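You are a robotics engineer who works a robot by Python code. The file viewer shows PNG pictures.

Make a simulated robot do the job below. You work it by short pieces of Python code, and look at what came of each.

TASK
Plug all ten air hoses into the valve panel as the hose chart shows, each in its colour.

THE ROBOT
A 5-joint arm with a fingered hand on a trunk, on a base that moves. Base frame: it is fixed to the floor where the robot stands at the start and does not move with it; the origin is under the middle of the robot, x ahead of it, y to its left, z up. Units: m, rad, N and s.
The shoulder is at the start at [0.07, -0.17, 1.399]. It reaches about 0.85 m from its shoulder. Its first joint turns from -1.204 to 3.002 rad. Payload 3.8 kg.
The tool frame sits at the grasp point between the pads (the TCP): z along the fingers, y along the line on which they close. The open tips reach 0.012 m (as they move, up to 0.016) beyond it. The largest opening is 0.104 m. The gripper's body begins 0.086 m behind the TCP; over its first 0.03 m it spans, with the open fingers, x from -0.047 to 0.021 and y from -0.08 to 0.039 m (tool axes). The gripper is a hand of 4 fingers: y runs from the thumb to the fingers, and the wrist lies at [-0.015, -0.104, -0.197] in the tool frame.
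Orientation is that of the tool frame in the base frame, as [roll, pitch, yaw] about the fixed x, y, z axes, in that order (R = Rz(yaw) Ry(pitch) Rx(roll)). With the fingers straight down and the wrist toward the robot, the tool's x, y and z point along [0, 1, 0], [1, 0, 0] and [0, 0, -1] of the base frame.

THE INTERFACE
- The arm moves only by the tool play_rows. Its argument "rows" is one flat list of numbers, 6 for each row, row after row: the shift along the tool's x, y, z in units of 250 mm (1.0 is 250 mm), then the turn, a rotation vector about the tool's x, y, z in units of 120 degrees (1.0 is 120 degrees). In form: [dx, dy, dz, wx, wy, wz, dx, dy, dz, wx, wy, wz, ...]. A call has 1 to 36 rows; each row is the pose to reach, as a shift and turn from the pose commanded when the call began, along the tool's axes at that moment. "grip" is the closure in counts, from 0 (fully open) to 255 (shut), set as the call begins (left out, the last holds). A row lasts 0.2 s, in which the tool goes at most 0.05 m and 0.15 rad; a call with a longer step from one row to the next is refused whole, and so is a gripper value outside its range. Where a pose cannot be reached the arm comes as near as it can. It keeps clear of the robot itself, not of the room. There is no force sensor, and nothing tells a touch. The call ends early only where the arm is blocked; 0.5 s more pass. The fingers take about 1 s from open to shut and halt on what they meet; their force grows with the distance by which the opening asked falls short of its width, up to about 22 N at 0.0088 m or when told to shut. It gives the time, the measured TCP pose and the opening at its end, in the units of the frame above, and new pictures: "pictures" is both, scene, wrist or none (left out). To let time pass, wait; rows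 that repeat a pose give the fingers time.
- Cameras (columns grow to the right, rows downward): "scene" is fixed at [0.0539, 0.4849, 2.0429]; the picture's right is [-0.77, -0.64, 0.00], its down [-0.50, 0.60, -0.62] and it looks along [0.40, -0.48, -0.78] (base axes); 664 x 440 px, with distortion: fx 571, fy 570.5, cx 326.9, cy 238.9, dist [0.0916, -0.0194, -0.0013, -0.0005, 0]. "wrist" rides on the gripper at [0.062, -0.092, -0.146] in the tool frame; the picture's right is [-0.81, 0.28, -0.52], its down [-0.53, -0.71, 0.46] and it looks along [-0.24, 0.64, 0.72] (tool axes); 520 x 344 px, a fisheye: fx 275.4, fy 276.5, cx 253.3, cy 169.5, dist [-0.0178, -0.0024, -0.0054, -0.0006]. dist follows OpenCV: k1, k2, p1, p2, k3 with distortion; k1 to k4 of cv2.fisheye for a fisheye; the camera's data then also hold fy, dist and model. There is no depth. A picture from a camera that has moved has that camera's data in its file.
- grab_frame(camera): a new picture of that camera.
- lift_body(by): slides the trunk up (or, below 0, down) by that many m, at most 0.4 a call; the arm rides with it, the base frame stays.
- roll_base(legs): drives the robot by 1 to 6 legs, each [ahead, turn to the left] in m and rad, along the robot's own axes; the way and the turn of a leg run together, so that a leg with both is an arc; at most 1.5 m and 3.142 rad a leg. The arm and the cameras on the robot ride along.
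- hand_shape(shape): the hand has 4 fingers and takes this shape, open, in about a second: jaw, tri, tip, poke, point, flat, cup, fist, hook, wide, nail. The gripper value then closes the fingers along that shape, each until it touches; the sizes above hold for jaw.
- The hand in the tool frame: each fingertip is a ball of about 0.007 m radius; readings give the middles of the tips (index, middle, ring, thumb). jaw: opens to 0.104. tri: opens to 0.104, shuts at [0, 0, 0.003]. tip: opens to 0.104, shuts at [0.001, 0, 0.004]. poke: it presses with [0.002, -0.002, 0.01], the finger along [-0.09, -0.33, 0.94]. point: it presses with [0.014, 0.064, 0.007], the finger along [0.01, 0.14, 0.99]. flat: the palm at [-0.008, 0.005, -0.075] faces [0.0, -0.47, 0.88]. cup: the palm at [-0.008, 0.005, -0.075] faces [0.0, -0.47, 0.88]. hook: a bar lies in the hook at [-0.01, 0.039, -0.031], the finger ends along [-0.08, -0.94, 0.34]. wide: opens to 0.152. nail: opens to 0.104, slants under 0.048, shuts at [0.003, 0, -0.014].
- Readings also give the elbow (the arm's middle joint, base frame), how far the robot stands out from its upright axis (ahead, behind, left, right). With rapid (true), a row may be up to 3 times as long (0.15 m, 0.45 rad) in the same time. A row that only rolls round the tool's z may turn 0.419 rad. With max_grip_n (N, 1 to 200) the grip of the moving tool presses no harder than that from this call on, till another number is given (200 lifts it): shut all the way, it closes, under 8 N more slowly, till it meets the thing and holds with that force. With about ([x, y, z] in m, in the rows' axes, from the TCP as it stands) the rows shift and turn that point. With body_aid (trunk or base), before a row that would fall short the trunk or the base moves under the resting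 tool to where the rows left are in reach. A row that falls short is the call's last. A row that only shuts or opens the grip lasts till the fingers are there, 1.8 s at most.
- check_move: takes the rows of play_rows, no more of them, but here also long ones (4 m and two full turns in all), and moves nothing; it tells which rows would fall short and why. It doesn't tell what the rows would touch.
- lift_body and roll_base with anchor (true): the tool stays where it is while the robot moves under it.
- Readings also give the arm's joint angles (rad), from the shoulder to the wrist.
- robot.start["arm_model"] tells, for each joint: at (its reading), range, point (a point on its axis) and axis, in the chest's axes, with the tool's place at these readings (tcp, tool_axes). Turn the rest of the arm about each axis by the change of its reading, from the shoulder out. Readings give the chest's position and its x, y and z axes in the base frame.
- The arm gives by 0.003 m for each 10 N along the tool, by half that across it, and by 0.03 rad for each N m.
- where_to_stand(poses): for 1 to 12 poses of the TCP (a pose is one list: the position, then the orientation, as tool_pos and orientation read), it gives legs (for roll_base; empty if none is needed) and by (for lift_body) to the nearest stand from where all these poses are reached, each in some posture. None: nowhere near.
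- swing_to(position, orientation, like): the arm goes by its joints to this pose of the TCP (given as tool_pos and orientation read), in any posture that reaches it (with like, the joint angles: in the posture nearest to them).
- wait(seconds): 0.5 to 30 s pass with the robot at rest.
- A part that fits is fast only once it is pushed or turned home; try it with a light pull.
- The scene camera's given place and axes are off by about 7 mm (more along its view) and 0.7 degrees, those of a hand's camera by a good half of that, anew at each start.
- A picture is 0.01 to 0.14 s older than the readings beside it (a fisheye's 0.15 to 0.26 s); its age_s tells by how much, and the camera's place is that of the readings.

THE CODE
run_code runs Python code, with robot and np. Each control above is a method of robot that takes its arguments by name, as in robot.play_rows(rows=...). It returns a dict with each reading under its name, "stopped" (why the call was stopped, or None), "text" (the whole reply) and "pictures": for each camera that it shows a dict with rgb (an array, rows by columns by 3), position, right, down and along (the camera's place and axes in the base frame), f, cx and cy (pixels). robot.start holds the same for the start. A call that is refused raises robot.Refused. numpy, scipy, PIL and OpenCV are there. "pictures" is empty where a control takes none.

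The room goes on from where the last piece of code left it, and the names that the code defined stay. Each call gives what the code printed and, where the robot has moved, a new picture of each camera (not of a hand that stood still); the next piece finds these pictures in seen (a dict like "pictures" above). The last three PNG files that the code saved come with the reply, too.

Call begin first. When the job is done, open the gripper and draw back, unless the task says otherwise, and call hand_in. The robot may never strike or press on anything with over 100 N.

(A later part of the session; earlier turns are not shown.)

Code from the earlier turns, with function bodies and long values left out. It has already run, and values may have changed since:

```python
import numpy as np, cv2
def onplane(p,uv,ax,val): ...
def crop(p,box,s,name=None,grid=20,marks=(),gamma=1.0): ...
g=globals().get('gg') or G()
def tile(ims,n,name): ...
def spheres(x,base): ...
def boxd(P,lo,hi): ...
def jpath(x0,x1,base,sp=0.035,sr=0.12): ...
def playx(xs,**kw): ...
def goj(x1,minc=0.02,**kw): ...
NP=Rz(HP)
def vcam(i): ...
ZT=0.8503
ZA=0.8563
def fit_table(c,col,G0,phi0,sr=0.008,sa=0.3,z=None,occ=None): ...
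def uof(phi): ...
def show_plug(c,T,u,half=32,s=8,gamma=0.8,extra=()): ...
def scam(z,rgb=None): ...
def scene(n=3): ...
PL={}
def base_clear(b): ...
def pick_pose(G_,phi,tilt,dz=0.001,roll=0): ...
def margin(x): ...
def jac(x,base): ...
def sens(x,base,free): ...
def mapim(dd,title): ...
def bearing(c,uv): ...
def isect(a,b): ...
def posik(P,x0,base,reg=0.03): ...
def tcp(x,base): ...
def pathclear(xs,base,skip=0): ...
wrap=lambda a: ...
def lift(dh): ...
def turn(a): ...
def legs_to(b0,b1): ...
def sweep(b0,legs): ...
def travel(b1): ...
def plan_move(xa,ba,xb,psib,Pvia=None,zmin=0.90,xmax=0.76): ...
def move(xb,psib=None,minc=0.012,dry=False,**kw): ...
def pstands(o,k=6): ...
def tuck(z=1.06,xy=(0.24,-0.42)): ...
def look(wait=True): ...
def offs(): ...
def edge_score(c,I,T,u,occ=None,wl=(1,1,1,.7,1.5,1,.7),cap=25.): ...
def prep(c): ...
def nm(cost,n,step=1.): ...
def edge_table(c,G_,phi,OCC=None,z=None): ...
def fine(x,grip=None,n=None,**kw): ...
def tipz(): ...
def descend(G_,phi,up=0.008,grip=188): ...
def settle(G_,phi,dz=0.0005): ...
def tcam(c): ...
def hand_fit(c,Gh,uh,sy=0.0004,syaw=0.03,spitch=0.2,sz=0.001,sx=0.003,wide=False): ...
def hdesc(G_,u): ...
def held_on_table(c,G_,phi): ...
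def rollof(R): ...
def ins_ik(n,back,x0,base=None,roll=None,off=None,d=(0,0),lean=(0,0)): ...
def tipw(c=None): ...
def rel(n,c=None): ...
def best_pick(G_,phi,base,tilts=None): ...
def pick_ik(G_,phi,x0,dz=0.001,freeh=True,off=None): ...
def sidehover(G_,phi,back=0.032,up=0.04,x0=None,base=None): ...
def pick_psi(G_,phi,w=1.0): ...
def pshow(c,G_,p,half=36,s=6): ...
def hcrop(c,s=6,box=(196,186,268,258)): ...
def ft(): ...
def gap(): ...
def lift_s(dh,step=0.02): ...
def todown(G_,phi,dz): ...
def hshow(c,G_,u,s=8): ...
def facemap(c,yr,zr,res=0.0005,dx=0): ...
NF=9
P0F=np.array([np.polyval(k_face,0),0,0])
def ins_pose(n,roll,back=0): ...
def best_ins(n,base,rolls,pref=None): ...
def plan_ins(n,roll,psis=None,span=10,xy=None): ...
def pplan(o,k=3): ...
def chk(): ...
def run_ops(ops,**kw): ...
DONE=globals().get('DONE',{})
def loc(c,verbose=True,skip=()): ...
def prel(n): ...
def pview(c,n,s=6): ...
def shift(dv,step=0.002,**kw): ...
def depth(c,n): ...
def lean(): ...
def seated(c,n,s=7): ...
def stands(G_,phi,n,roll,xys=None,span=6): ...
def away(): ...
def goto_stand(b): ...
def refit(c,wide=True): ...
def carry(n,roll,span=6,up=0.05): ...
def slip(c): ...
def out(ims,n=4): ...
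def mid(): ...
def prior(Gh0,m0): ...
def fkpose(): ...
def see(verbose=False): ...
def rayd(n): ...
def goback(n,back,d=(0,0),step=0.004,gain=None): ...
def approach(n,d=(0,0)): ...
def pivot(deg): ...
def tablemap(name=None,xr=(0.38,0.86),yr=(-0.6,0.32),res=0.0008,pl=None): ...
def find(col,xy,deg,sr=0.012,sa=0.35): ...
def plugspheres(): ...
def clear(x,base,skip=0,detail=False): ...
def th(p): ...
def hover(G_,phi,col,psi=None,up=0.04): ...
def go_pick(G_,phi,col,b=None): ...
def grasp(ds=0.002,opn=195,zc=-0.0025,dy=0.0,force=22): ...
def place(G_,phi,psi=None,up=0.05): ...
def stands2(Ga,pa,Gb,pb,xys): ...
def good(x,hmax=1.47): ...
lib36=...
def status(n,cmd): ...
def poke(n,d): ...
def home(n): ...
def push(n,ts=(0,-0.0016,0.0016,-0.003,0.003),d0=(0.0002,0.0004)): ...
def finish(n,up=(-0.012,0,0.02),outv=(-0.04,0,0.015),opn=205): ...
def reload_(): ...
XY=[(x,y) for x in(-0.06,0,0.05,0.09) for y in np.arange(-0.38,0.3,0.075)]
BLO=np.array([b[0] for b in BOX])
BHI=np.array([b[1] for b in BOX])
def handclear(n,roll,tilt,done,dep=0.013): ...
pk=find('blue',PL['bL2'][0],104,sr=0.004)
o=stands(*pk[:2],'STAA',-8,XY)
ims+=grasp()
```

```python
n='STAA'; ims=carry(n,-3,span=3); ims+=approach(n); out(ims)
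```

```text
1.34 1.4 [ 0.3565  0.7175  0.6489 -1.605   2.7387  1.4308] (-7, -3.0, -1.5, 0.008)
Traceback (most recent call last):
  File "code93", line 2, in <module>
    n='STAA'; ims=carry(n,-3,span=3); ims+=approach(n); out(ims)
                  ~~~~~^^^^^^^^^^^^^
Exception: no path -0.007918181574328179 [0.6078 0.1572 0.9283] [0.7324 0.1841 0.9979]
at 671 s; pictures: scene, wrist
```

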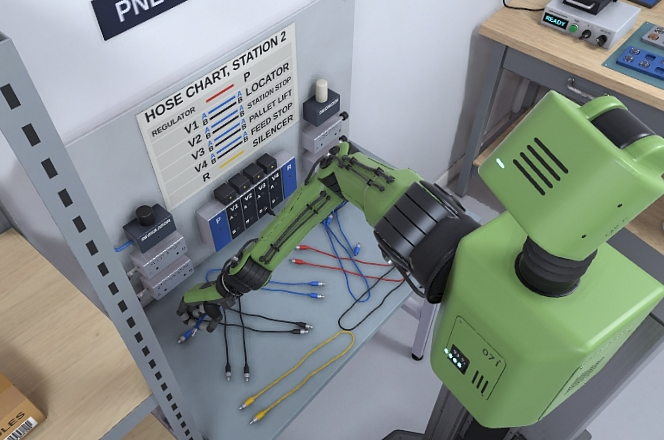

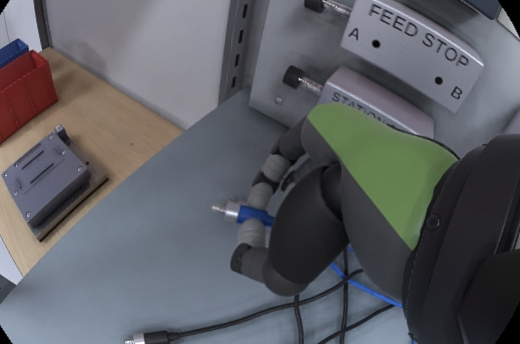

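```python
Sc=g.S
for z in (1.0,1.1,1.2,1.3): print(z,onplane(Sc,(152,394),2,z),onplane(Sc,(12,228),2,z),onplane(Sc,(110,319),2,z),onplane(Sc,(85,432),2,z))
c=look(); c12=vcam(12)
print('rear upright',isect(bearing(c,(220,60)),bearing(c12,(30,95))),isect(bearing(c,(248,60)),bearing(c12,(55,100))))
print('table left edge',onplane(c,(100,205),2,ZT),onplane(c,(200,125),2,ZT),onplane(c,(10,295),2,ZT))
xp=g.plan[3]; b=np.r_[g.base[:2],g.plan[1]]; P,rr,_=spheres(xp,b); print(np.c_[P,rr][9:],clear(xp,b,detail=True))
```

```text
1.0 [0.5946 0.3523 1.    ] [1.1574 0.2952 1.    ] [0.7897 0.303  1.    ] [0.6297 0.473  1.    ]
1.1 [0.5428 0.3653 1.1   ] [1.0517 0.3136 1.1   ] [0.7193 0.3206 1.1   ] [0.5746 0.4744 1.1   ]
1.2 [0.4911 0.3782 1.2   ] [0.9461 0.332  1.2   ] [0.6488 0.3383 1.2   ] [0.5194 0.4758 1.2   ]
1.3 [0.4393 0.3911 1.3   ] [0.8405 0.3504 1.3   ] [0.5784 0.356  1.3   ] [0.4643 0.4772 1.3   ]
rear upright [1.8555 0.9984] [1.3418 0.5407]
table left edge [0.6444 0.3121 0.8503] [0.7942 0.3045 0.8503] [0.5093 0.3172 0.8503]
[[0.6887 0.1788 0.9895 0.036 ]
 [0.6742 0.2294 1.0189 0.04  ]
 [0.6523 0.2929 1.0726 0.05  ]
 [0.74   0.2772 1.0699 0.022 ]
 [0.4914 0.0826 1.1777 0.07  ]
 [0.5445 0.1522 1.1431 0.055 ]
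 [0.5976 0.2217 1.1085 0.055 ]
 [0.38   0.0582 1.3043 0.07  ]] [ 0.072   0.0699  0.0753  0.069   0.082   0.0763  0.0739  0.0795  0.086   0.0868  0.0656 -0.0079  0.0358  0.1824  0.1278  0.0583  0.2196]
at 673 s; pictures: scene, wrist
```

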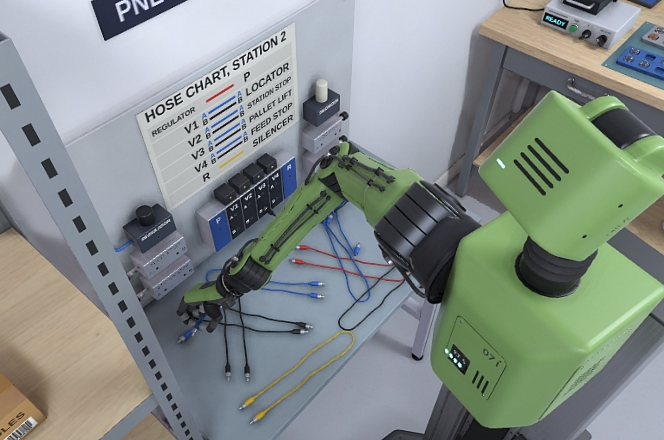

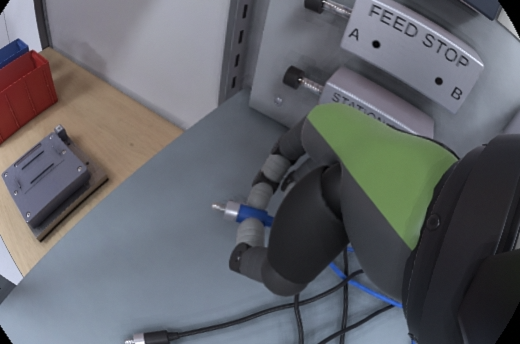

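```python
lib37=r'''
SHELF=[((0.455,0.335,0),(0.52,0.41,2.2)),((0.83,0.325,0),(0.95,0.41,2.2)),((0.455,0.336,1.15),(0.95,1.5,2.2)),((0.455,0.335,0),(0.95,1.5,0.88)),((0.455,0.385,0),(0.95,1.5,2.2)),((-1,-2,0),(1,-1.25,1.1))]
def _clear0(x,base,skip=0,detail=False):
    P,rr,Pb=spheres(x,base)
    Q=(P-P0F)@NP; dd=np.maximum(BLO[None]-Q[:,None],Q[:,None]-BHI[None]); db=(np.linalg.norm(np.maximum(dd,0),axis=2)+np.minimum(dd.max(2),0)).min(1)
    dt=boxd(P,(0.39,-0.6,0.7),(1,0.34,ZT))
    if skip: dt[:NF]=1
    d=np.min([db,dt]+[boxd(P,*b) for b in SHELF],0)-rr
    ds=boxd(Pb[:-1],(-.15,-.16,-1.5),(.2,.16,.45))-rr[:-1]
    if detail: return d
    if skip==2: return min(d[NF:].min(),ds.min(),d[:NF].min()+0.008)
    return min(d.min(),ds.min())
'''
open('lib37.py','w').write(lib37); exec(lib37)
ims=carry(n,-3,span=3,up=0.01); ims+=approach(n); out(ims)
```

```text
1.14 1.4 [ 0.3565  0.7175  0.6489 -1.605   2.7387  1.4308] (-7, -3.0, -1.5, 0.015)
move taltallat clear 0.039 box [0.68 0.15 0.92] [0.74 0.19 0.94]
loc ['FEEDA', 'FEEDB', 'STAA', 'STAB'] shift [-0.2  0.6  0.1] res [0.1 0.  0.1 0. ]
hand G [  4.1  -2.7 -10.7] tilt 10.5 yaw -3.3 tip [29.7 -4.2 -6. ]
tip mm [-47.7   3.2   5.5] axis deg [ 0.9 14. ] idx [  3.7   7.6 -13.1] th [  4.8 -12.9 -15.4] gap 20.7
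final roll 0.4 clear 0.005 err 0.56
Traceback (most recent call last):
  File "code95", line 16, in <module>
    ims=carry(n,-3,span=3,up=0.01); ims+=approach(n); out(ims)
                                         ~~~~~~~~^^^
Exception: replan
at 687 s; pictures: scene, wrist
```

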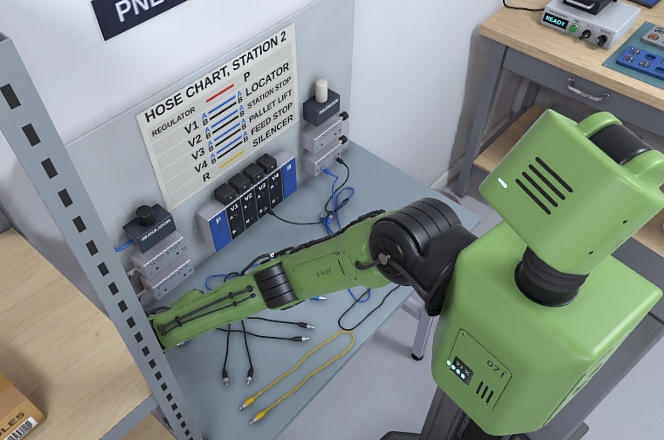

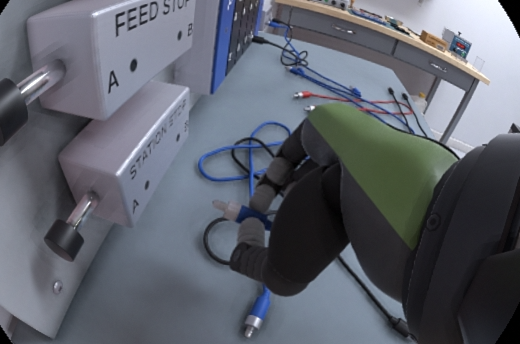

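```python
lib38=r'''
def tilt(): return np.degrees(np.arctan2(g.uh[2],g.uh[0]))
def approach(n,d=(0,0)):
    x,e,r=ins_ik(n,-0.006 if tilt()<17 else -0.014,g.x,off=offs(),d=d); cl=clear(x,g.base,2); print('final roll %.1f clear %.3f err %.2f elbow %.2f'%(r,cl,e,x[2]))
    if cl<0.003 or e>0.4: raise Exception('replan')
    goback(n,0.04,d,step=.008); goback(n,0.028,d,step=.008); c=see(True); refit(c,False); prel(n)
    goback(n,0.014,d,step=.005); c=see(True); refit(c,False); prel(n)
    goback(n,0.004,d); c=see(True); prel(n); return [pview(c,n,4)]
def replan(n,roll,span=5):
    o=plan_ins(n,roll,span=span); pplan(o,1); g.plan=o[0]
    x=o[0][3]; dpsi=o[0][1]-g.base[2]
    if dpsi<-0.02: goj(posik(tcp(g.x,g.base)-[0.02,0,0],g.x,g.base)[0],0.01)
    move(x,o[0][1]); c=see(True); im=refit(c); prel(n); return [im]
def home(n):
    for k,st_ in enumerate((0.003,0.003,0.003,0.002,0.002,0.002,0.002,0.002)):
        shift((st_,0,0)); g.cmd+=st_; c,dep,s=status(n,g.cmd); L=lean()-g.l0
        if k==0:
            if dep<0.0024: print('NOT ENTERED'); return c,None
            if tilt()<17: pivot(22-tilt()); g.u0=g.uh.copy(); c,dep,s=status(n,g.cmd)
            continue
        if dep>0.0074 and L>1.8: return c,True
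        if s>0.008 or L>4.8 or gap()<0.016: break
    print('NO CLICK'); return c,False
'''
open('lib38.py','w').write(lib38)
def reload_():
    for i in (30,31,35,36,38): exec(globals()['lib%d'%i],globals())
reload_()
ims=replan(n,-4); ims+=approach(n); out(ims)
```

```text
1.86 1.33 [ 0.5619  0.7039  0.4998 -1.6734  2.4684  1.4126] (-10, -4.0, -1.8, 0.008)
move lta clear 0.025 box [0.72 0.12 0.91] [0.73 0.16 0.93]
loc ['FEEDA', 'FEEDB', 'STAA', 'STAB'] shift [-0.2  0.5 -0.4] res [0.1 0.1 0.1 0.1]
hand G [  4.   -2.7 -10.9] tilt 14.2 yaw -3.7 tip [29.1 -4.4 -4.5]
tip mm [-51.5   1.6  -0.4] axis deg [-0.4 -3.8] idx [  4.    7.6 -14.6] th [  3.1 -12.  -15.1] gap 19.6
final roll -3.1 clear 0.019 err 0.00 elbow 0.55
loc ['FEEDA'] shift [-0.   0.1 -0.3] res [0.]
hand G [  4.2  -2.7 -10.8] tilt 11.4 yaw -3.4 tip [29.7 -4.3 -5.7]
tip mm [-16.   -2.1   1.1] axis deg [0.6 6.7] idx [  4.    7.6 -14.6] th [  3.1 -12.  -15.1] gap 19.6
loc: no ports
hand G [  4.2  -2.7 -10.5] tilt 11.5 yaw -3.3 tip [29.7 -4.2 -5.4]
tip mm [-15.  -0.   1.] axis deg [-0.2 -0. ] idx [  4.    7.6 -14.6] th [  3.2 -13.  -15.6] gap 20.6
loc: no ports
tip mm [-4.3 -0.3 -0.6] axis deg [ 0.1 -0.1] idx [  4.    7.6 -14.6] th [  3.2 -13.  -15.6] gap 20.6
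at 699 s; pictures: scene, wrist, o23.png
```

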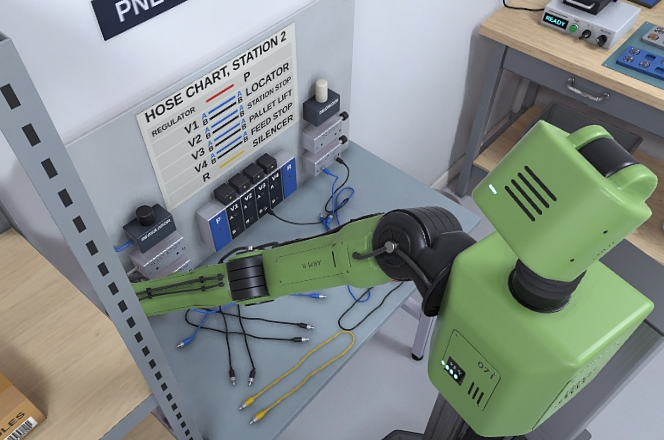

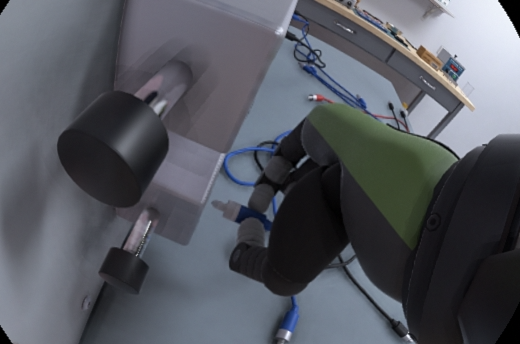

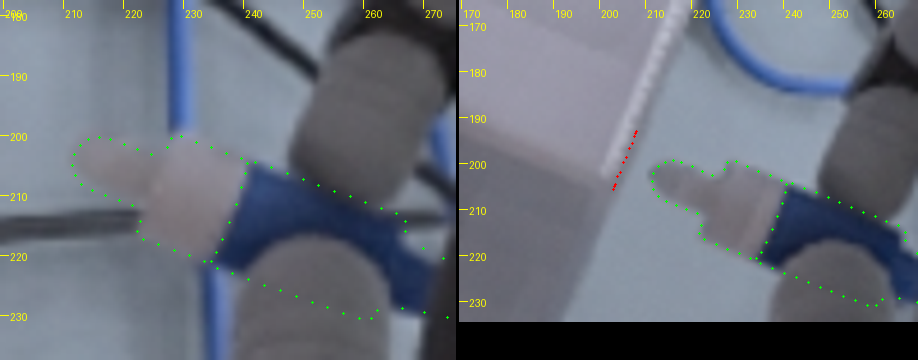

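```python
lib38=lib38.replace("goback(n,0.04,d,step=.008); ",""); open('lib38.py','w').write(lib38); reload_()
ims,ok=push(n)
if ok: ims+=finish(n)
out(ims)
```

```text
cmd 3.8 hand [3.9 1.4 0.5] est 0.1 side 0.0 depth 3.8 lean 0.1 gap 20.1
cmd 6.8 hand [4.8 1.8 0.7] est 1.0 side 0.0 depth 3.8 lean 0.9 gap 20.1
pivot roll -3.1 -> -1.7
cmd 6.8 hand [ 5.   1.1 -0.3] slip 2.3 side 2.0 depth 2.7 lean 0.1 gap 20.2
cmd 9.8 hand [ 5.9  1.3 -0.5] slip 2.8 side 0.0 depth 3.2 lean 1.0 gap 20.2
cmd 12.8 hand [ 7.7  1.4 -0.9] slip 3.5 side -0.5 depth 4.2 lean 1.5 gap 20.2
cmd 14.8 hand [10.8  0.7 -0.1] slip 4.2 side 0.0 depth 6.5 lean 1.6 gap 20.2
cmd 16.8 hand [12.4  1.3  0.8] slip 3.5 side -0.5 depth 8.9 lean 2.0 gap 20.5
cmd 9.5 hand [10.8  0.7  0.9] slip 2.0 side -1.0 depth 8.8 lean -0.5 gap 20.9
STAA depth 8.8 mm
loc ['FEEDA', 'FEEDB', 'STAB'] shift [-0.  -0.6  0. ] res [0.1 0.1 0.2]
STAA depth 9.0 mm
at 717 s; pictures: scene, wrist, o24.png
```

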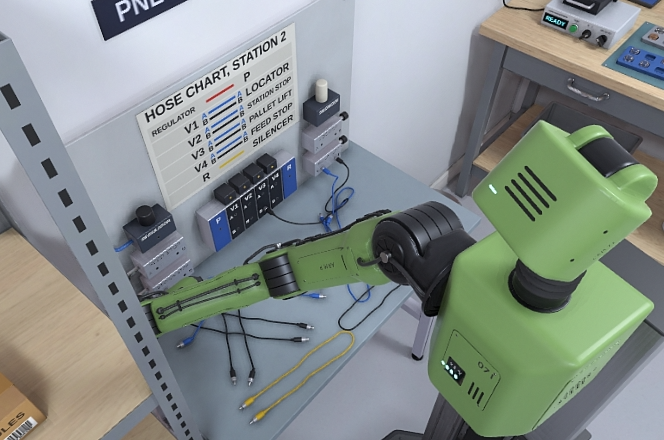

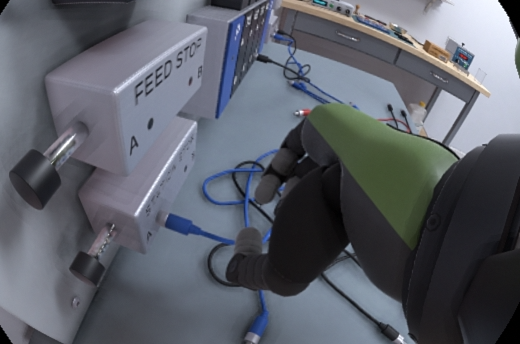

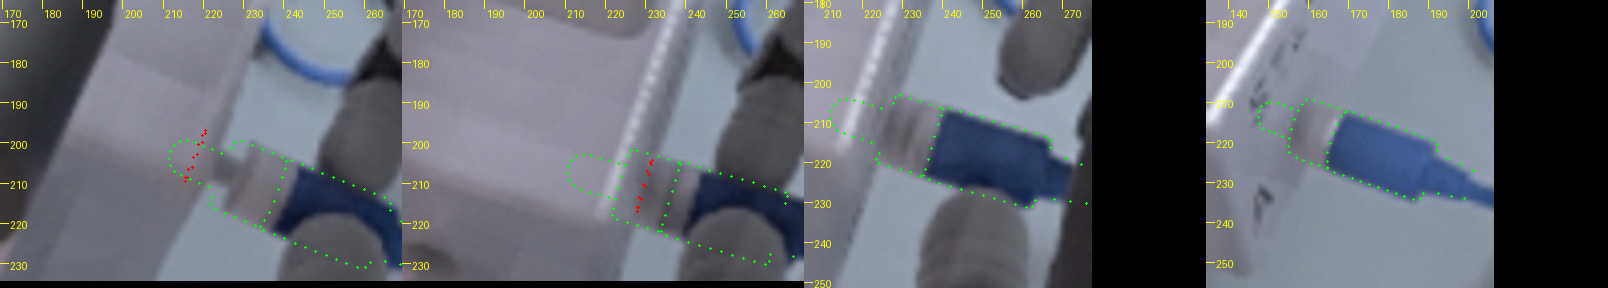

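```python
lib36=lib36.replace("d0=(0.0002,0.0004)","d0=(0.0006,0.0004)"); open('lib36.py','w').write(lib36); reload_()
lib39=r'''
def park(xr=(0.38,0.86),yr=(-0.6,0.32),res=0.0009):
    g.sp,g.sr=0.04,0.13; away(); lift(max(0,1.40-g.x[5])); tuck()
    if g.base[2]>0.5:
        a=0.3-g.base[2]; bs=sweep(g.base,[[0,a]])
        if min(base_clear(b) for b in bs)>0 and min(clear(g.x,b) for b in bs)>0.04: turn(a)
    tablemap(xr=xr,yr=yr,res=res)
def xys(): return [tuple(g.base[:2])]+[(x,y) for x in(-0.06,0,0.05,0.09) for y in np.arange(-0.45,0.31,0.075)]
'''
open('lib39.py','w').write(lib39); exec(lib39)
park()
```

```text
clearance 0.009537684530697026
Traceback (most recent call last):
  File "code98", line 13, in <module>
    park()
    ~~~~^^
Exception: no tuck
at 717 s; pictures: none, as the robot has not moved
```

```python
lib39+=r'''
def away():
    P=tcp(g.x,g.base)
    for dy in (0,-0.04,-0.08,-0.12):
        if P[1]>0.08 and dy==0: continue
        Q=np.array([min(P[0],0.66),P[1]+dy,max(P[2],1.03)])
        if np.linalg.norm(Q-P)<0.01: return
        x=posik(Q,g.x,g.base)[0]; xs=jpath(g.x,x,g.base)
        if pathclear(xs,g.base)>min(0.015,clear(g.x,g.base)-0.002) and clear(x,g.base)>0.035: playx(xs); return
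    raise Exception('no way out')
'''
open('lib39.py','w').write(lib39)
def reload_():
    for i in (30,31,35,36,38,39): exec(globals()['lib%d'%i],globals())
reload_(); park()
```

```text
at 723 s; pictures: scene, wrist, o25.png
```

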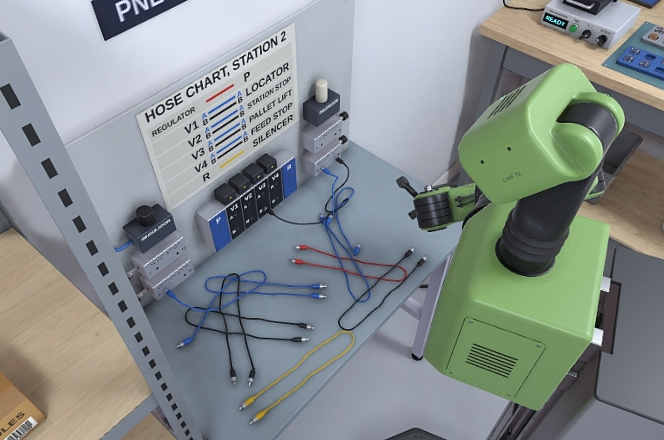

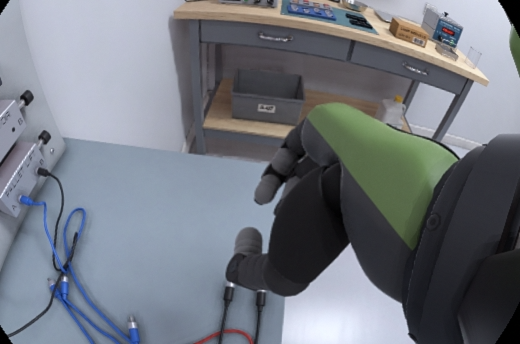

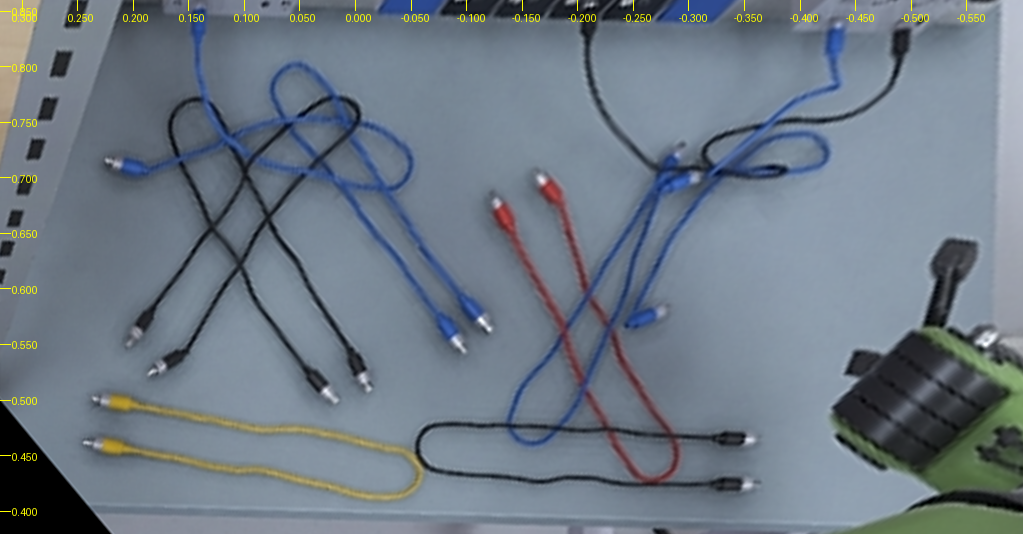

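```python
pk=find('black',(0.535,0.163),120,sr=0.005); o=stands(*pk[:2],'V2B',-7,xys(),span=3); pstands(o,3)
ims=[go_pick(*pk,o[0][1])]; ims+=grasp(opn=200); out(ims)
```

```text
black [0.5362 0.1657] 125
2.84 [0.09 0.   1.13] 0.92 [-0.82  1.21  2.2  -0.67  1.84  1.27] [ 0.1   0.76  1.25 -1.75  2.36  1.4 ] -7
2.88 [ 0.09 -0.    1.13] 0.92 [-0.82  1.23  2.21 -0.68  1.87  1.26] [ 0.11  0.77  1.27 -1.77  2.36  1.4 ] -7
3.04 [ 0.09 -0.07  1.31] 1.05 [-0.78  1.17  2.13 -0.73  1.94  1.28] [ 0.13  0.73  1.12 -1.73  2.45  1.42] -7
move altaltaltalt clear 0.054 box [ 0.42 -0.32  0.98] [0.58 0.14 1.04]
plug [0.5372 0.1645 0.8563] 122.7 moved [ 1.  -1.3  0. ]
refit [ 0.1 -0.1  0. ] 0.9
down [-0.  -0.1  0.  -0.4 -2.4 -0.1] [0.8582, 0.8599]
down2 [0.857, 0.8591]
shut idx [  3.4   8.7 -15.2] th [  4.2 -11.8 -17.3] gap 20.6 G [  2.7  -2.6 -14.1] tilt 24.4 yaw 3.5 tip [26.3 -1.  -3.4]
priors [  3.1  -2.5 -12.4] [  3.1  -2.6 -11.8]
up idx [  5.3   9.2 -13.9] th [  3.  -12.1 -15.1] gap 21.5 G [  2.7  -2.7 -11.9] tilt 31.3 yaw 1.6 tip [24.9 -1.9  1.6]
at 750 s; pictures: scene, wrist, o26.png
```

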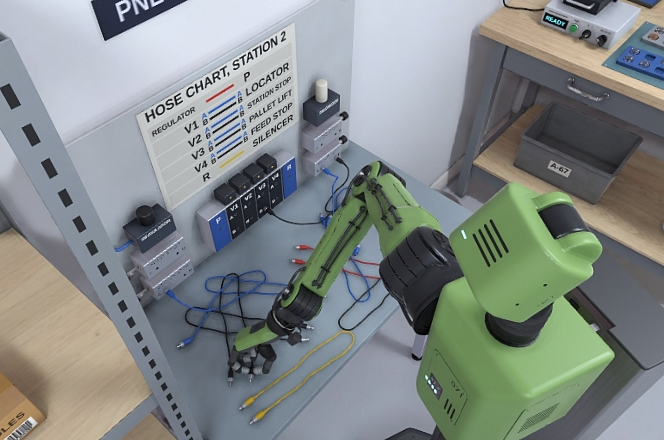

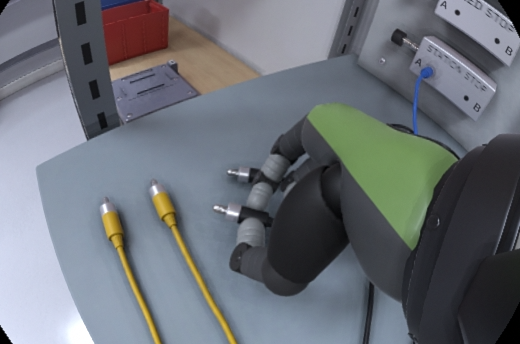

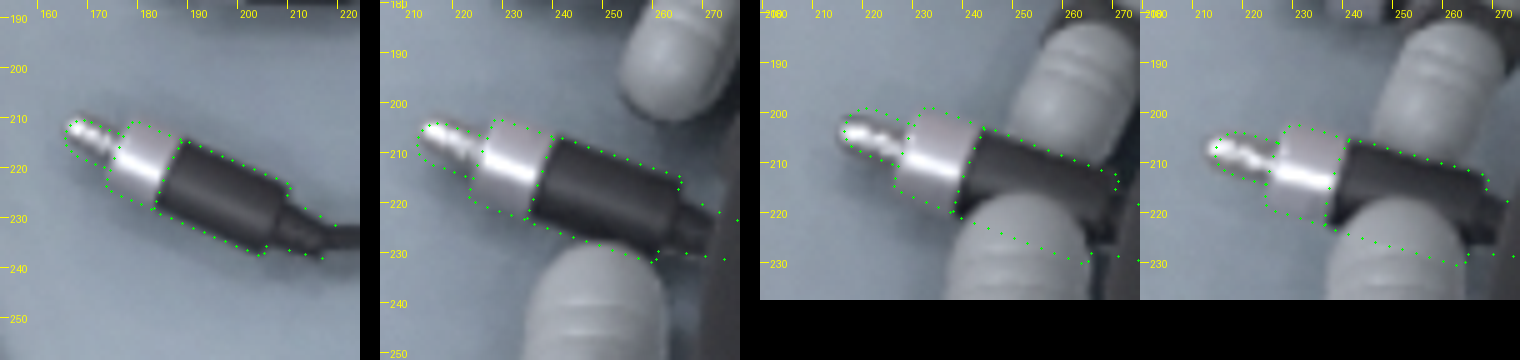

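```python
lib39+=r'''
def refit(c,wide=True):
    u=g.u0.copy(); u[1]=0.5*(u[1]-0.02); u/=np.linalg.norm(u)
    g.Gh,g.uh=hand_fit(c,g.G0,u,wide=True,syaw=0.04); print('hand',hdesc(g.Gh,g.uh)); return hshow(c,g.Gh,g.uh,5)
def toport(n,roll,span=4,up=0.05):
    ims=carry(n,roll,span=span,up=up)
    x,e,r=ins_ik(n,-0.006 if tilt()<17 else -0.014,g.x,off=offs())
    if e>0.3 or abs(r-roll)>span+3 or clear(x,g.base,2)<0.004 or margin(x)<0.05: print('replanning',e,r); ims=replan(n,roll,span)
    return ims+approach(n)
'''
open('lib39.py','w').write(lib39); reload_()
refit(g.c); n='V2B'; ims=toport(n,-7); out(ims)
```

```text
hand G [  2.7  -2.7 -11.9] tilt 29.4 yaw 0.3 tip [25.3 -2.5  0.8]
0.82 1.01 [-0.145   0.7981  1.3071 -1.6053  2.686   1.4295] (-8, -7.0, -6.6, 0.011)
move altalt clear 0.034 box [ 0.55 -0.11  0.9 ] [0.73 0.15 0.94]
loc ['P', 'R', 'V1A', 'V1B', 'V2A', 'V2B', 'V3A', 'V4A'] shift [0.2 0.7 0.2] res [0.1 0.1 0.1 0.1 0.1 0.  0.1 0.1]
hand G [  3.3  -2.8 -11.2] tilt 15.4 yaw 1.3 tip [28.3 -2.2 -4.3]
tip mm [-51.1  -3.2   5.3] axis deg [ 0.6 13.6] idx [  3.7   7.8 -14.3] th [  4.7 -12.2 -15.1] gap 20.0
final roll -12.7 clear 0.010 err 0.00 elbow 1.11
loc ['P', 'V1A', 'V2B'] shift [ 0.6 -0.2  1.3] res [0.1 0.2 4. ]
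hand G [  3.3  -2.8 -11. ] tilt 14.3 yaw 2.0 tip [28.5 -1.9 -4.6]
tip mm [-27.6  -0.9   0.4] axis deg [-0.2  1.2] idx [  3.7   7.8 -14.3] th [  4.7 -12.2 -15.1] gap 20.0
loc ['P', 'V1A'] shift [ 0.4 -0.3  0.4] res [0. 0.]
hand G [  3.4  -2.8 -11.1] tilt 15.9 yaw -0.6 tip [28.5 -3.1 -4. ]
tip mm [-13.5   0.9  -1.3] axis deg [ 1.9 -1.9] idx [  4.9   8.3 -14.5] th [  4.9 -11.6 -14.9] gap 19.9
loc: no ports
tip mm [-4.6  0.2 -0.8] axis deg [ 0.1 -0.2] idx [  4.9   8.3 -14.5] th [  4.9 -11.6 -14.9] gap 19.9
at 768 s; pictures: scene, wrist, o27.png
```

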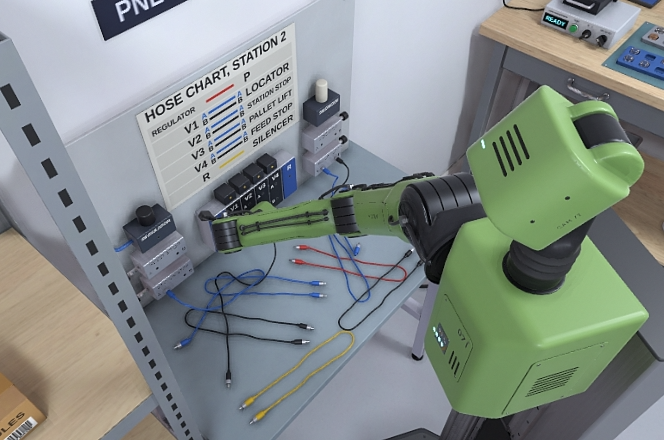

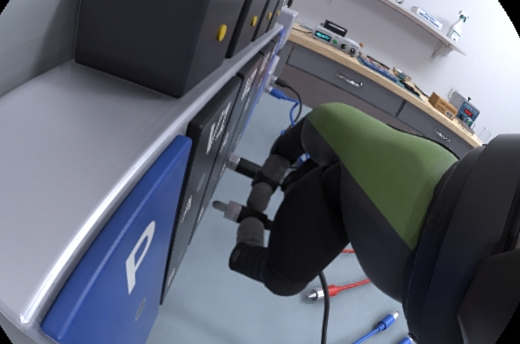

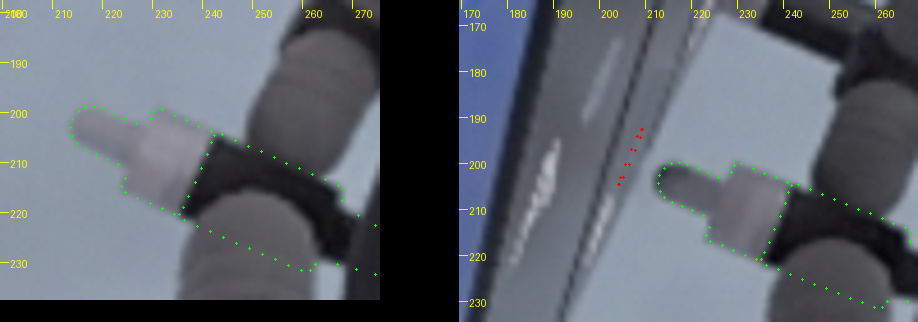

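```python
ims,ok=push(n)
if ok: ims+=finish(n)
out(ims)
```

```text
cmd 3.8 hand [3.3 1.2 0.9] slip 1.0 side 0.5 depth 2.3 lean 0.6 gap 19.6
cmd 6.8 hand [4.7 0.9 1. ] slip 1.0 side 0.0 depth 3.7 lean 1.2 gap 19.4
pivot roll -12.4 -> -10.3
cmd 6.8 hand [ 4.7  0.9 -0. ] slip 1.3 side 0.0 depth 3.5 lean 0.7 gap 19.4
cmd 9.8 hand [ 6.6 -2.2  0.7] slip 1.7 side 0.5 depth 4.9 lean 1.4 gap 19.0
cmd 12.8 hand [ 8.3 -1.4  0.6] slip 2.5 side -1.5 depth 5.8 lean 2.1 gap 19.0
cmd 14.8 hand [11.3  2.2  1. ] slip 3.5 side 2.5 depth 7.8 lean 1.7 gap 20.1
cmd 16.8 hand [12.6  1.9  0.8] slip 3.5 side 2.5 depth 9.1 lean 2.1 gap 20.1
cmd 9.2 hand [9.9 0.8 0.4] slip 1.5 side -3.0 depth 8.4 lean 0.1 gap 19.6
V2B depth 9.2 mm
loc ['P', 'V1A', 'V1B', 'V2A'] shift [0.2 0.5 0.3] res [0.  0.1 0.1 0.1]
V2B depth 8.8 mm
at 786 s; pictures: scene, wrist, o28.png
```

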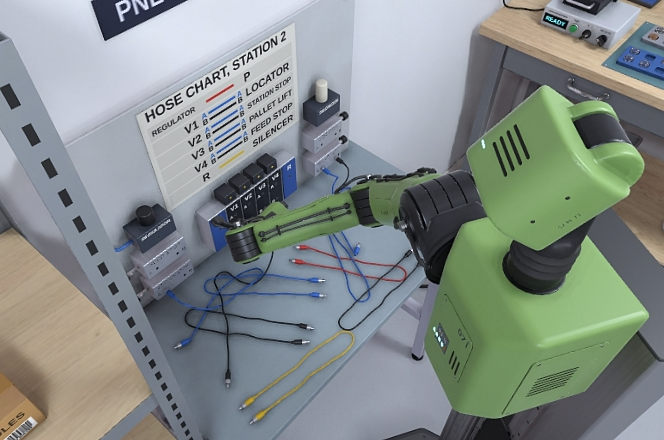

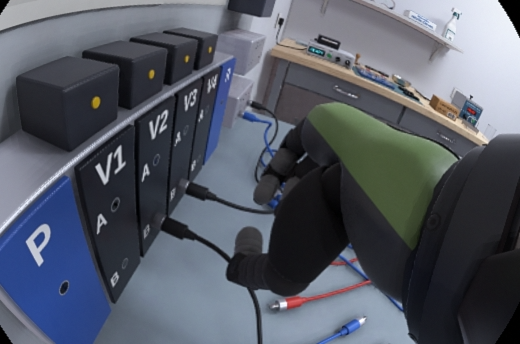

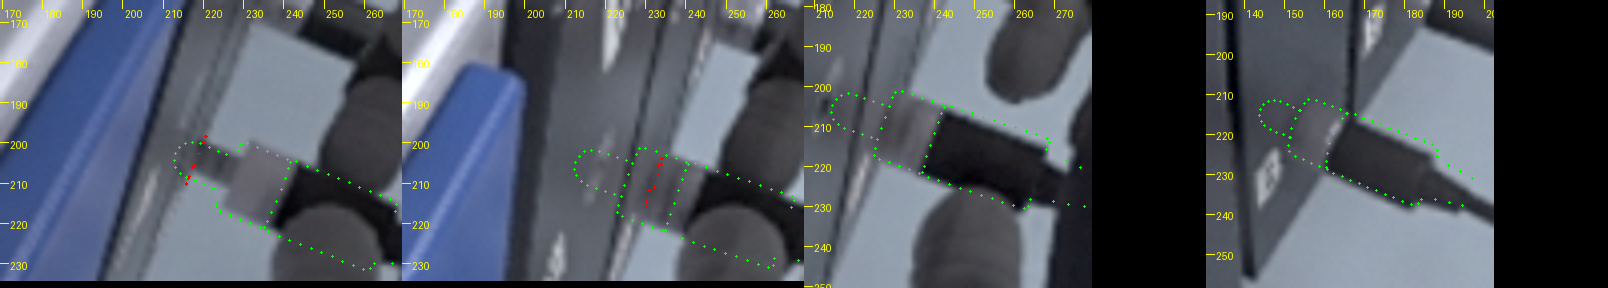

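```python
g.S=scene(); xy=onplane(g.S,(227.5,376),2,ZA); pk=find('black',xy[:2],140,sr=0.008); o=stands(*pk[:2],'STAB',-11,xys(),span=2); pstands(o,4)
```

```text
black [0.5749 0.2016] 135
3.18 [0.   0.3  1.22] 0.92 [-0.84  0.93  0.87  0.71  1.5   1.4 ] [ 0.33  0.95  0.91 -1.59  2.1   1.3 ] -11
3.41 [0.   0.23 1.4 ] 1.05 [-0.74  0.8   0.72  0.7   1.5   1.44] [ 0.32  0.92  0.8  -1.58  2.21  1.33] -11
3.77 [0.   0.15 1.4 ] 1.13 [-0.75  0.86  0.99  0.44  1.57  1.44] [ 0.35  0.93  0.81 -1.67  2.24  1.32] -11
3.85 [0.05 0.3  1.27] 1.05 [-0.82  0.78  0.86  0.69  1.39  1.44] [ 0.14  0.84  0.63 -1.31  2.36  1.44] -13
at 786 s; pictures: none, as the robot has not moved
```

```python
ims=[go_pick(*pk,o[1][1])]; ims+=grasp(); out(ims)
```

```text
Traceback (most recent call last):
  File "code104", line 2, in <module>
    ims=[go_pick(*pk,o[1][1])]; ims+=grasp(); out(ims)
         ~~~~~~~^^^^^^^^^^^^^
Exception: travel blocked [[0, np.float64(0.9513481556000745)], [np.float64(0.24511835916552643), 0], [0, np.float64(-0.5570847540046113)]] 0.0052106327423701165 -0.04213612279084082
at 789 s; pictures: scene, wrist
```

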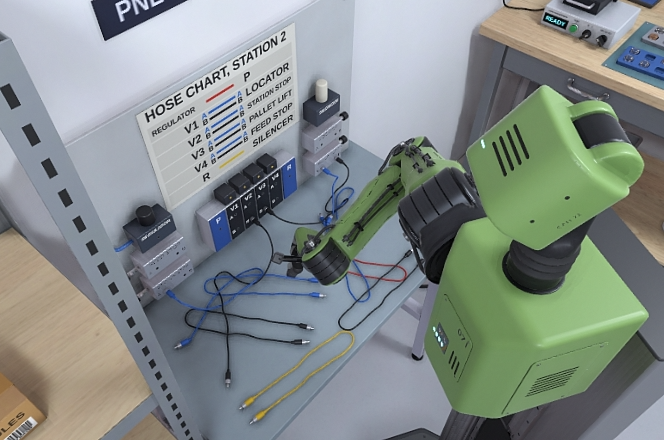

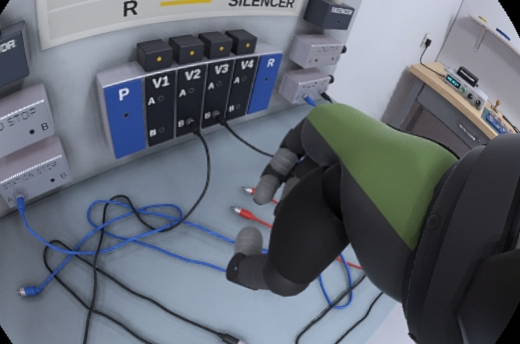

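```python
lib39+=r'''
def travel(b1):
    C=[l for l in legs_to(g.base,b1)]
    for ang in np.radians(np.arange(-20,131,10)):
        for L in (0.08,0.14,0.2,0.27,0.35):
            v=np.array([b1[0]-L*np.cos(ang),b1[1]-L*np.sin(ang),ang])
            if v[0]<-0.3: continue
            for l in legs_to(g.base,v)[:1]: C.append(l+[[L,0],[0,wrap(b1[2]-ang)]])
    C.sort(key=lambda l:sum(abs(a)*2+abs(b) for a,b in l)+0.15*len(l))
    for legs in C:
        bs=sweep(g.base,legs)
        if max(b[2] for b in bs)>2.2 or min(b[2] for b in bs)<-0.5: continue
        if min(base_clear(b) for b in bs)>0.004 and min(clear(g.x,b) for b in bs)>0.045: break
    else: raise Exception('travel blocked')
    legs=[[float(a),float(b)] for a,b in legs if abs(a)+abs(b)>0.004]; print('legs',np.round(legs,2).tolist())
    if legs: upd(robot.roll_base(legs=legs))
    if abs(wrap(b1[2]-g.base[2]))>0.012: turn(wrap(b1[2]-g.base[2]))
def goto_stand(b):
    if np.linalg.norm(np.array(b[:2])-g.base[:2])>0.012:
        g.sp,g.sr=0.04,0.13; away(); lift(max(0,1.40-g.x[5])); tuck()
        psi=b[2]
        while clear(g.x,(b[0],b[1],psi))<0.06: psi-=0.1
        travel((b[0],b[1],psi))
'''
open('lib39.py','w').write(lib39); reload_()
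ims=[go_pick(*pk,o[1][1])]; ims+=grasp(); out(ims)
```

```text
legs [[0.0, -0.87], [-0.32, 0.0], [0.0, 0.74], [0.35, 0.0], [0.0, 0.02]]
move tallatlattaltal clear 0.048 box [0.48 0.09 0.93] [0.6  0.22 1.06]
plug [0.5768 0.2008 0.8563] 132.7 moved [ 1.8 -0.7  0. ]
refit [-1.5 -0.5  0. ] -1.3
down [-0.   0.   0.  -0.1  1.6 -0.2] [0.8569, 0.8588]
shut idx [  4.5   8.1 -15. ] th [  4.2 -13.2 -15.7] gap 21.3 G [  4.4  -3.  -13.3] tilt 20.3 yaw 1.0 tip [28.8 -2.5 -4.3]
priors [  3.   -3.6 -12.3] [  3.   -4.2 -11.7]
up idx [  3.7   7.6 -13.8] th [  2.1 -13.8 -15. ] gap 21.5 G [  4.  -4. -11.] tilt 24.1 yaw 0.5 tip [27.7 -3.7 -0.4]
at 829 s; pictures: scene, wrist, o29.png
```

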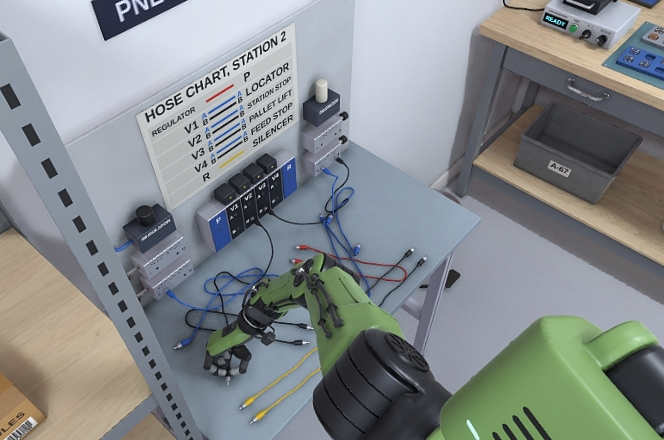

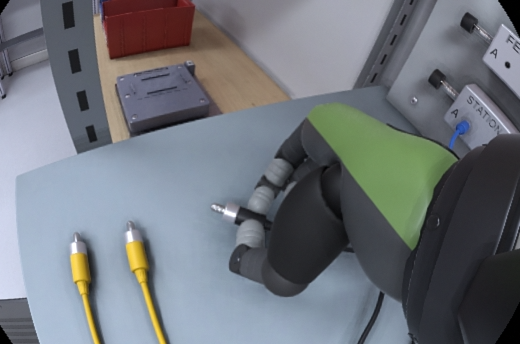

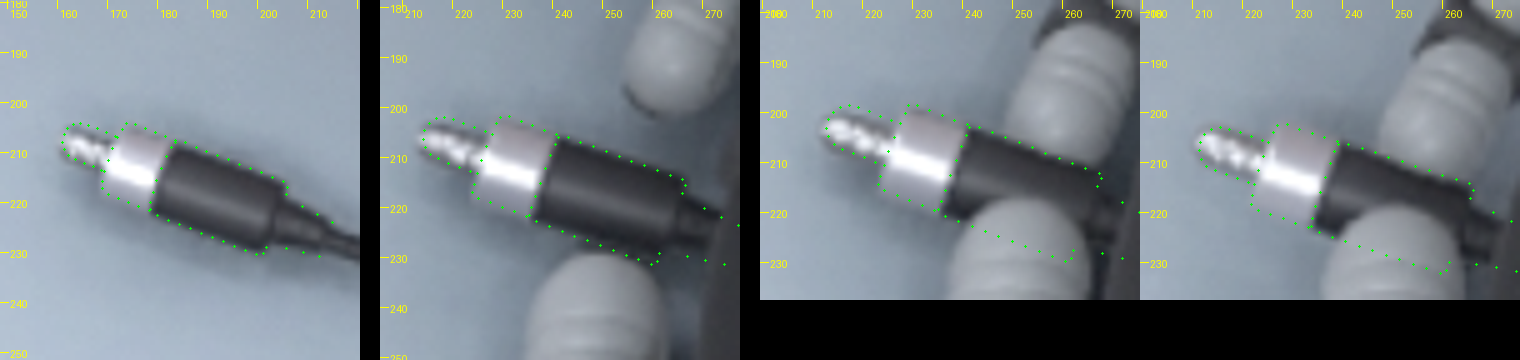

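```python
lib39+=r'''
def toport(n,roll,span=4,up=0.05):
    g.uh=np.array([np.cos(.28),0,np.sin(.28)])
    ims=carry(n,roll,span=span,up=up)
    x,e,r=ins_ik(n,-0.006 if tilt()<17 else -0.014,g.x,off=offs())
    if e>0.3 or abs(r-roll)>span+3 or clear(x,g.base,2)<0.005 or margin(x)<0.05: print('replanning',e,r); ims=replan(n,roll,span)
    return ims+approach(n)
'''
open('lib39.py','w').write(lib39); reload_()
n='STAB'; ims=toport(n,-11,2); out(ims); print(clear(ins_ik(n,-0.006,g.x,off=offs())[0],g.base,detail=True).round(3))
```

```text
1.62 1.05 [ 0.3392  0.9119  0.7482 -1.5599  2.1798  1.3383] (-19, -11.0, -8.4, 0.013)
move altalttaltaltal clear 0.031 box [0.6  0.07 0.89] [0.73 0.22 0.96]
loc ['FEEDA', 'FEEDB', 'STAB'] shift [ 0.7  0.  -0.1] res [0.1 0.1 0.1]
hand G [  3.4  -4.  -10.8] tilt 22.7 yaw 0.7 tip [27.4 -3.7 -0.8]
tip mm [-49.1  -1.9  -2.6] axis deg [-2.9 -5.9] idx [  3.7   7.6 -13.8] th [  2.5 -13.3 -15.3] gap 21.0
final roll -10.0 clear 0.011 err 0.00 elbow 0.81
loc ['FEEDA', 'FEEDB', 'P', 'STAB'] shift [ 0.8 -0.1 -0.3] res [0.  0.1 0.2 0.1]
hand G [  4.   -4.  -10.9] tilt 19.9 yaw 0.0 tip [28.4 -4.  -2.1]
tip mm [-27.2   0.6   1.2] axis deg [1.4 2.4] idx [  3.7   7.6 -13.8] th [  2.5 -13.3 -15.3] gap 21.0
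loc ['FEEDA', 'FEEDB', 'STAB'] shift [0.2 0.3 0.4] res [0.1 0.  0.1]
hand G [  3.7  -4.1 -10.9] tilt 19.6 yaw 0.6 tip [28.2 -3.8 -2.1]
tip mm [-14.7   0.5  -0.2] axis deg [-0.3  0.5] idx [  3.7   7.6 -13.8] th [  2.5 -13.3 -15.3] gap 21.0
loc ['FEEDA', 'FEEDB'] shift [-0.3 -0.1  0. ] res [0. 0.]
tip mm [-4.3 -0.7 -0.3] axis deg [-0.3 -0.2] idx [  3.7   7.6 -13.8] th [  2.5 -13.3 -15.3] gap 21.0
[0.015 0.015 0.016 0.009 0.021 0.048 0.016 0.022 0.023 0.026 0.039 0.067 0.021 0.122 0.105 0.082 0.144]
at 856 s; pictures: scene, wrist, o30.png
```

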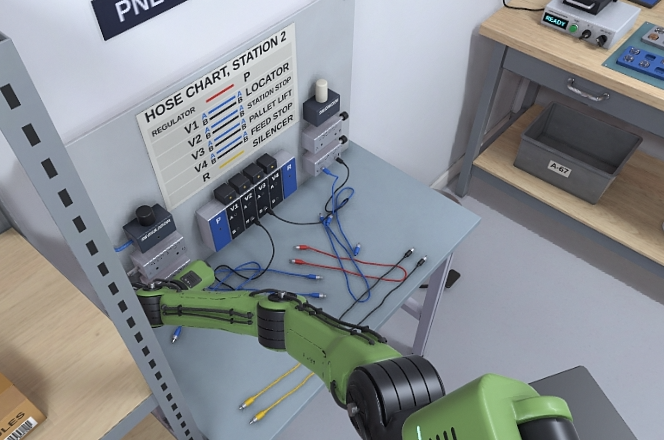

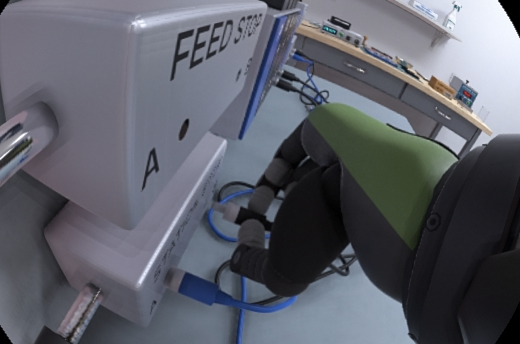

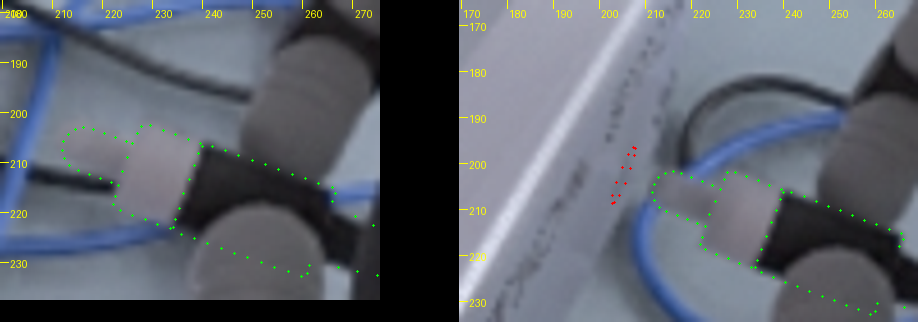

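```python
ims,ok=push(n)
if ok: ims+=finish(n,up=(-0.016,0,0.018))
out(ims)
if n in DONE: park()
```

```text
cmd 3.8 hand [ 3.3  0.4 -0. ] slip 0.8 side 0.0 depth 2.6 lean 0.7 gap 20.9
cmd 6.8 hand [ 5.   0.8 -0.1] slip 1.0 side 0.5 depth 4.0 lean 1.5 gap 20.0
cmd 9.8 hand [6.4 1.  0.7] slip 1.5 side 0.5 depth 4.9 lean 1.9 gap 20.0
cmd 12.8 hand [10.   1.1 -0.3] slip 2.0 side 0.0 depth 8.0 lean 1.8 gap 20.0
cmd 14.8 hand [11.8  0.9  0.2] slip 2.0 side 0.0 depth 9.8 lean 2.6 gap 19.2
cmd 5.8 hand [9.3 1.4 0.4] slip -0.5 side 0.5 depth 9.8 lean -1.0 gap 21.1
STAB depth 9.0 mm
loc ['FEEDA', 'FEEDB'] shift [-0.7  0.3 -0.2] res [0.  0.1]
STAB depth 8.8 mm
at 878 s; pictures: scene, wrist, o31.png, o32.png
```

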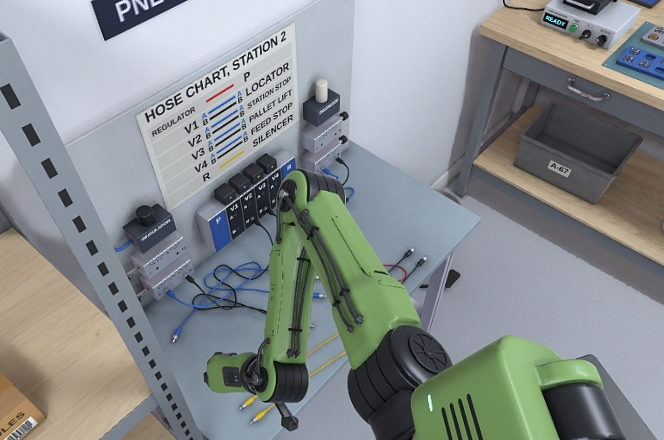

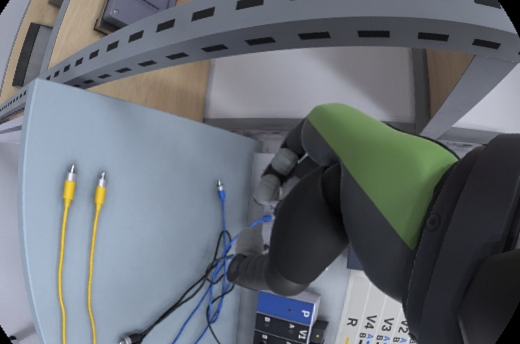

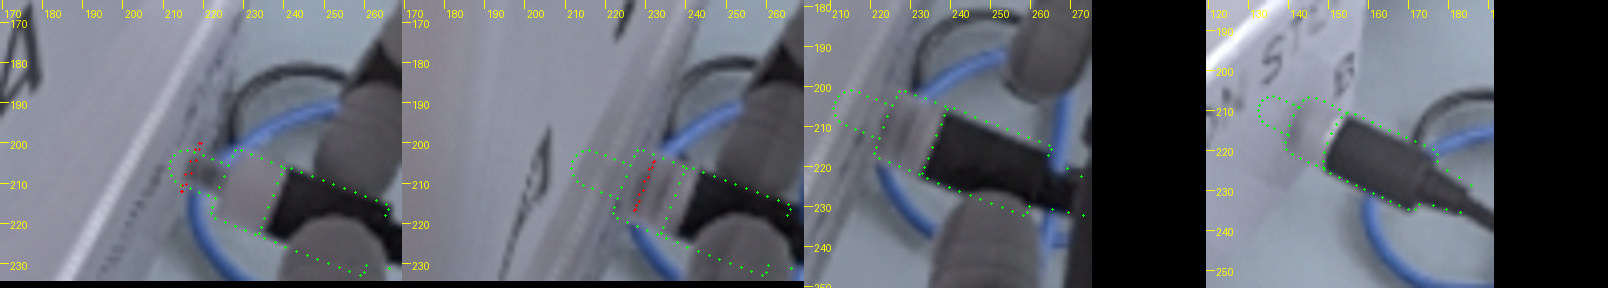

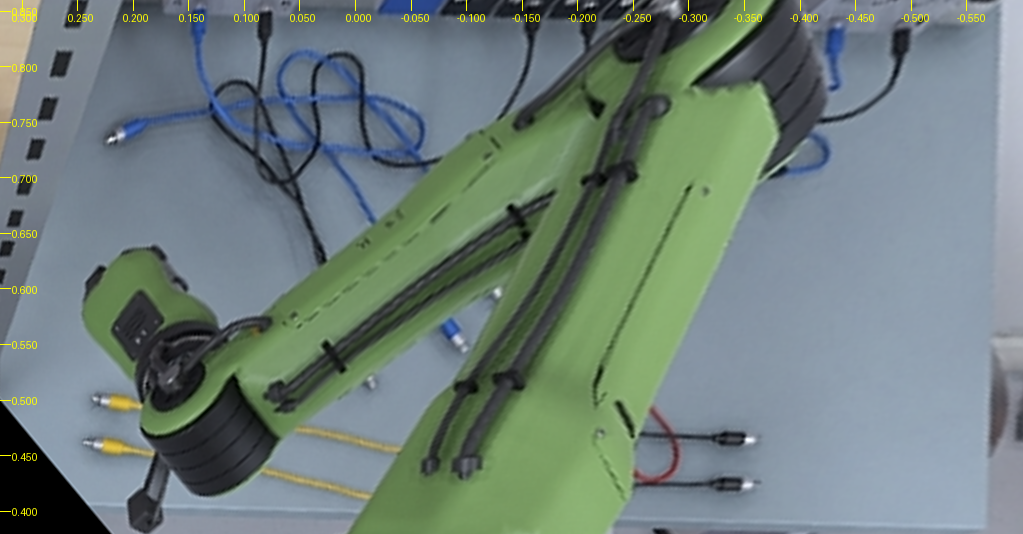

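```python
lib39+=r'''
def base_clear(b):
    P=(OBST-np.array(b[:2]))@Rz(b[2])[:2,:2]
    return (np.maximum(boxd(P,(-.272,-.309),(.29,.309)),np.linalg.norm(P,axis=1)-0.375)-0.03).min()
'''
open('lib39.py','w').write(lib39); reload_()
a=0.15-g.base[2]; bs=sweep(g.base,[[0,a]]); print(min(base_clear(b) for b in bs),min(clear(g.x,b) for b in bs))
turn(a); tablemap(res=0.0009)
```

```text
0.06302625994702474 0.03969003955949464
at 881 s; pictures: scene, wrist, o33.png
```

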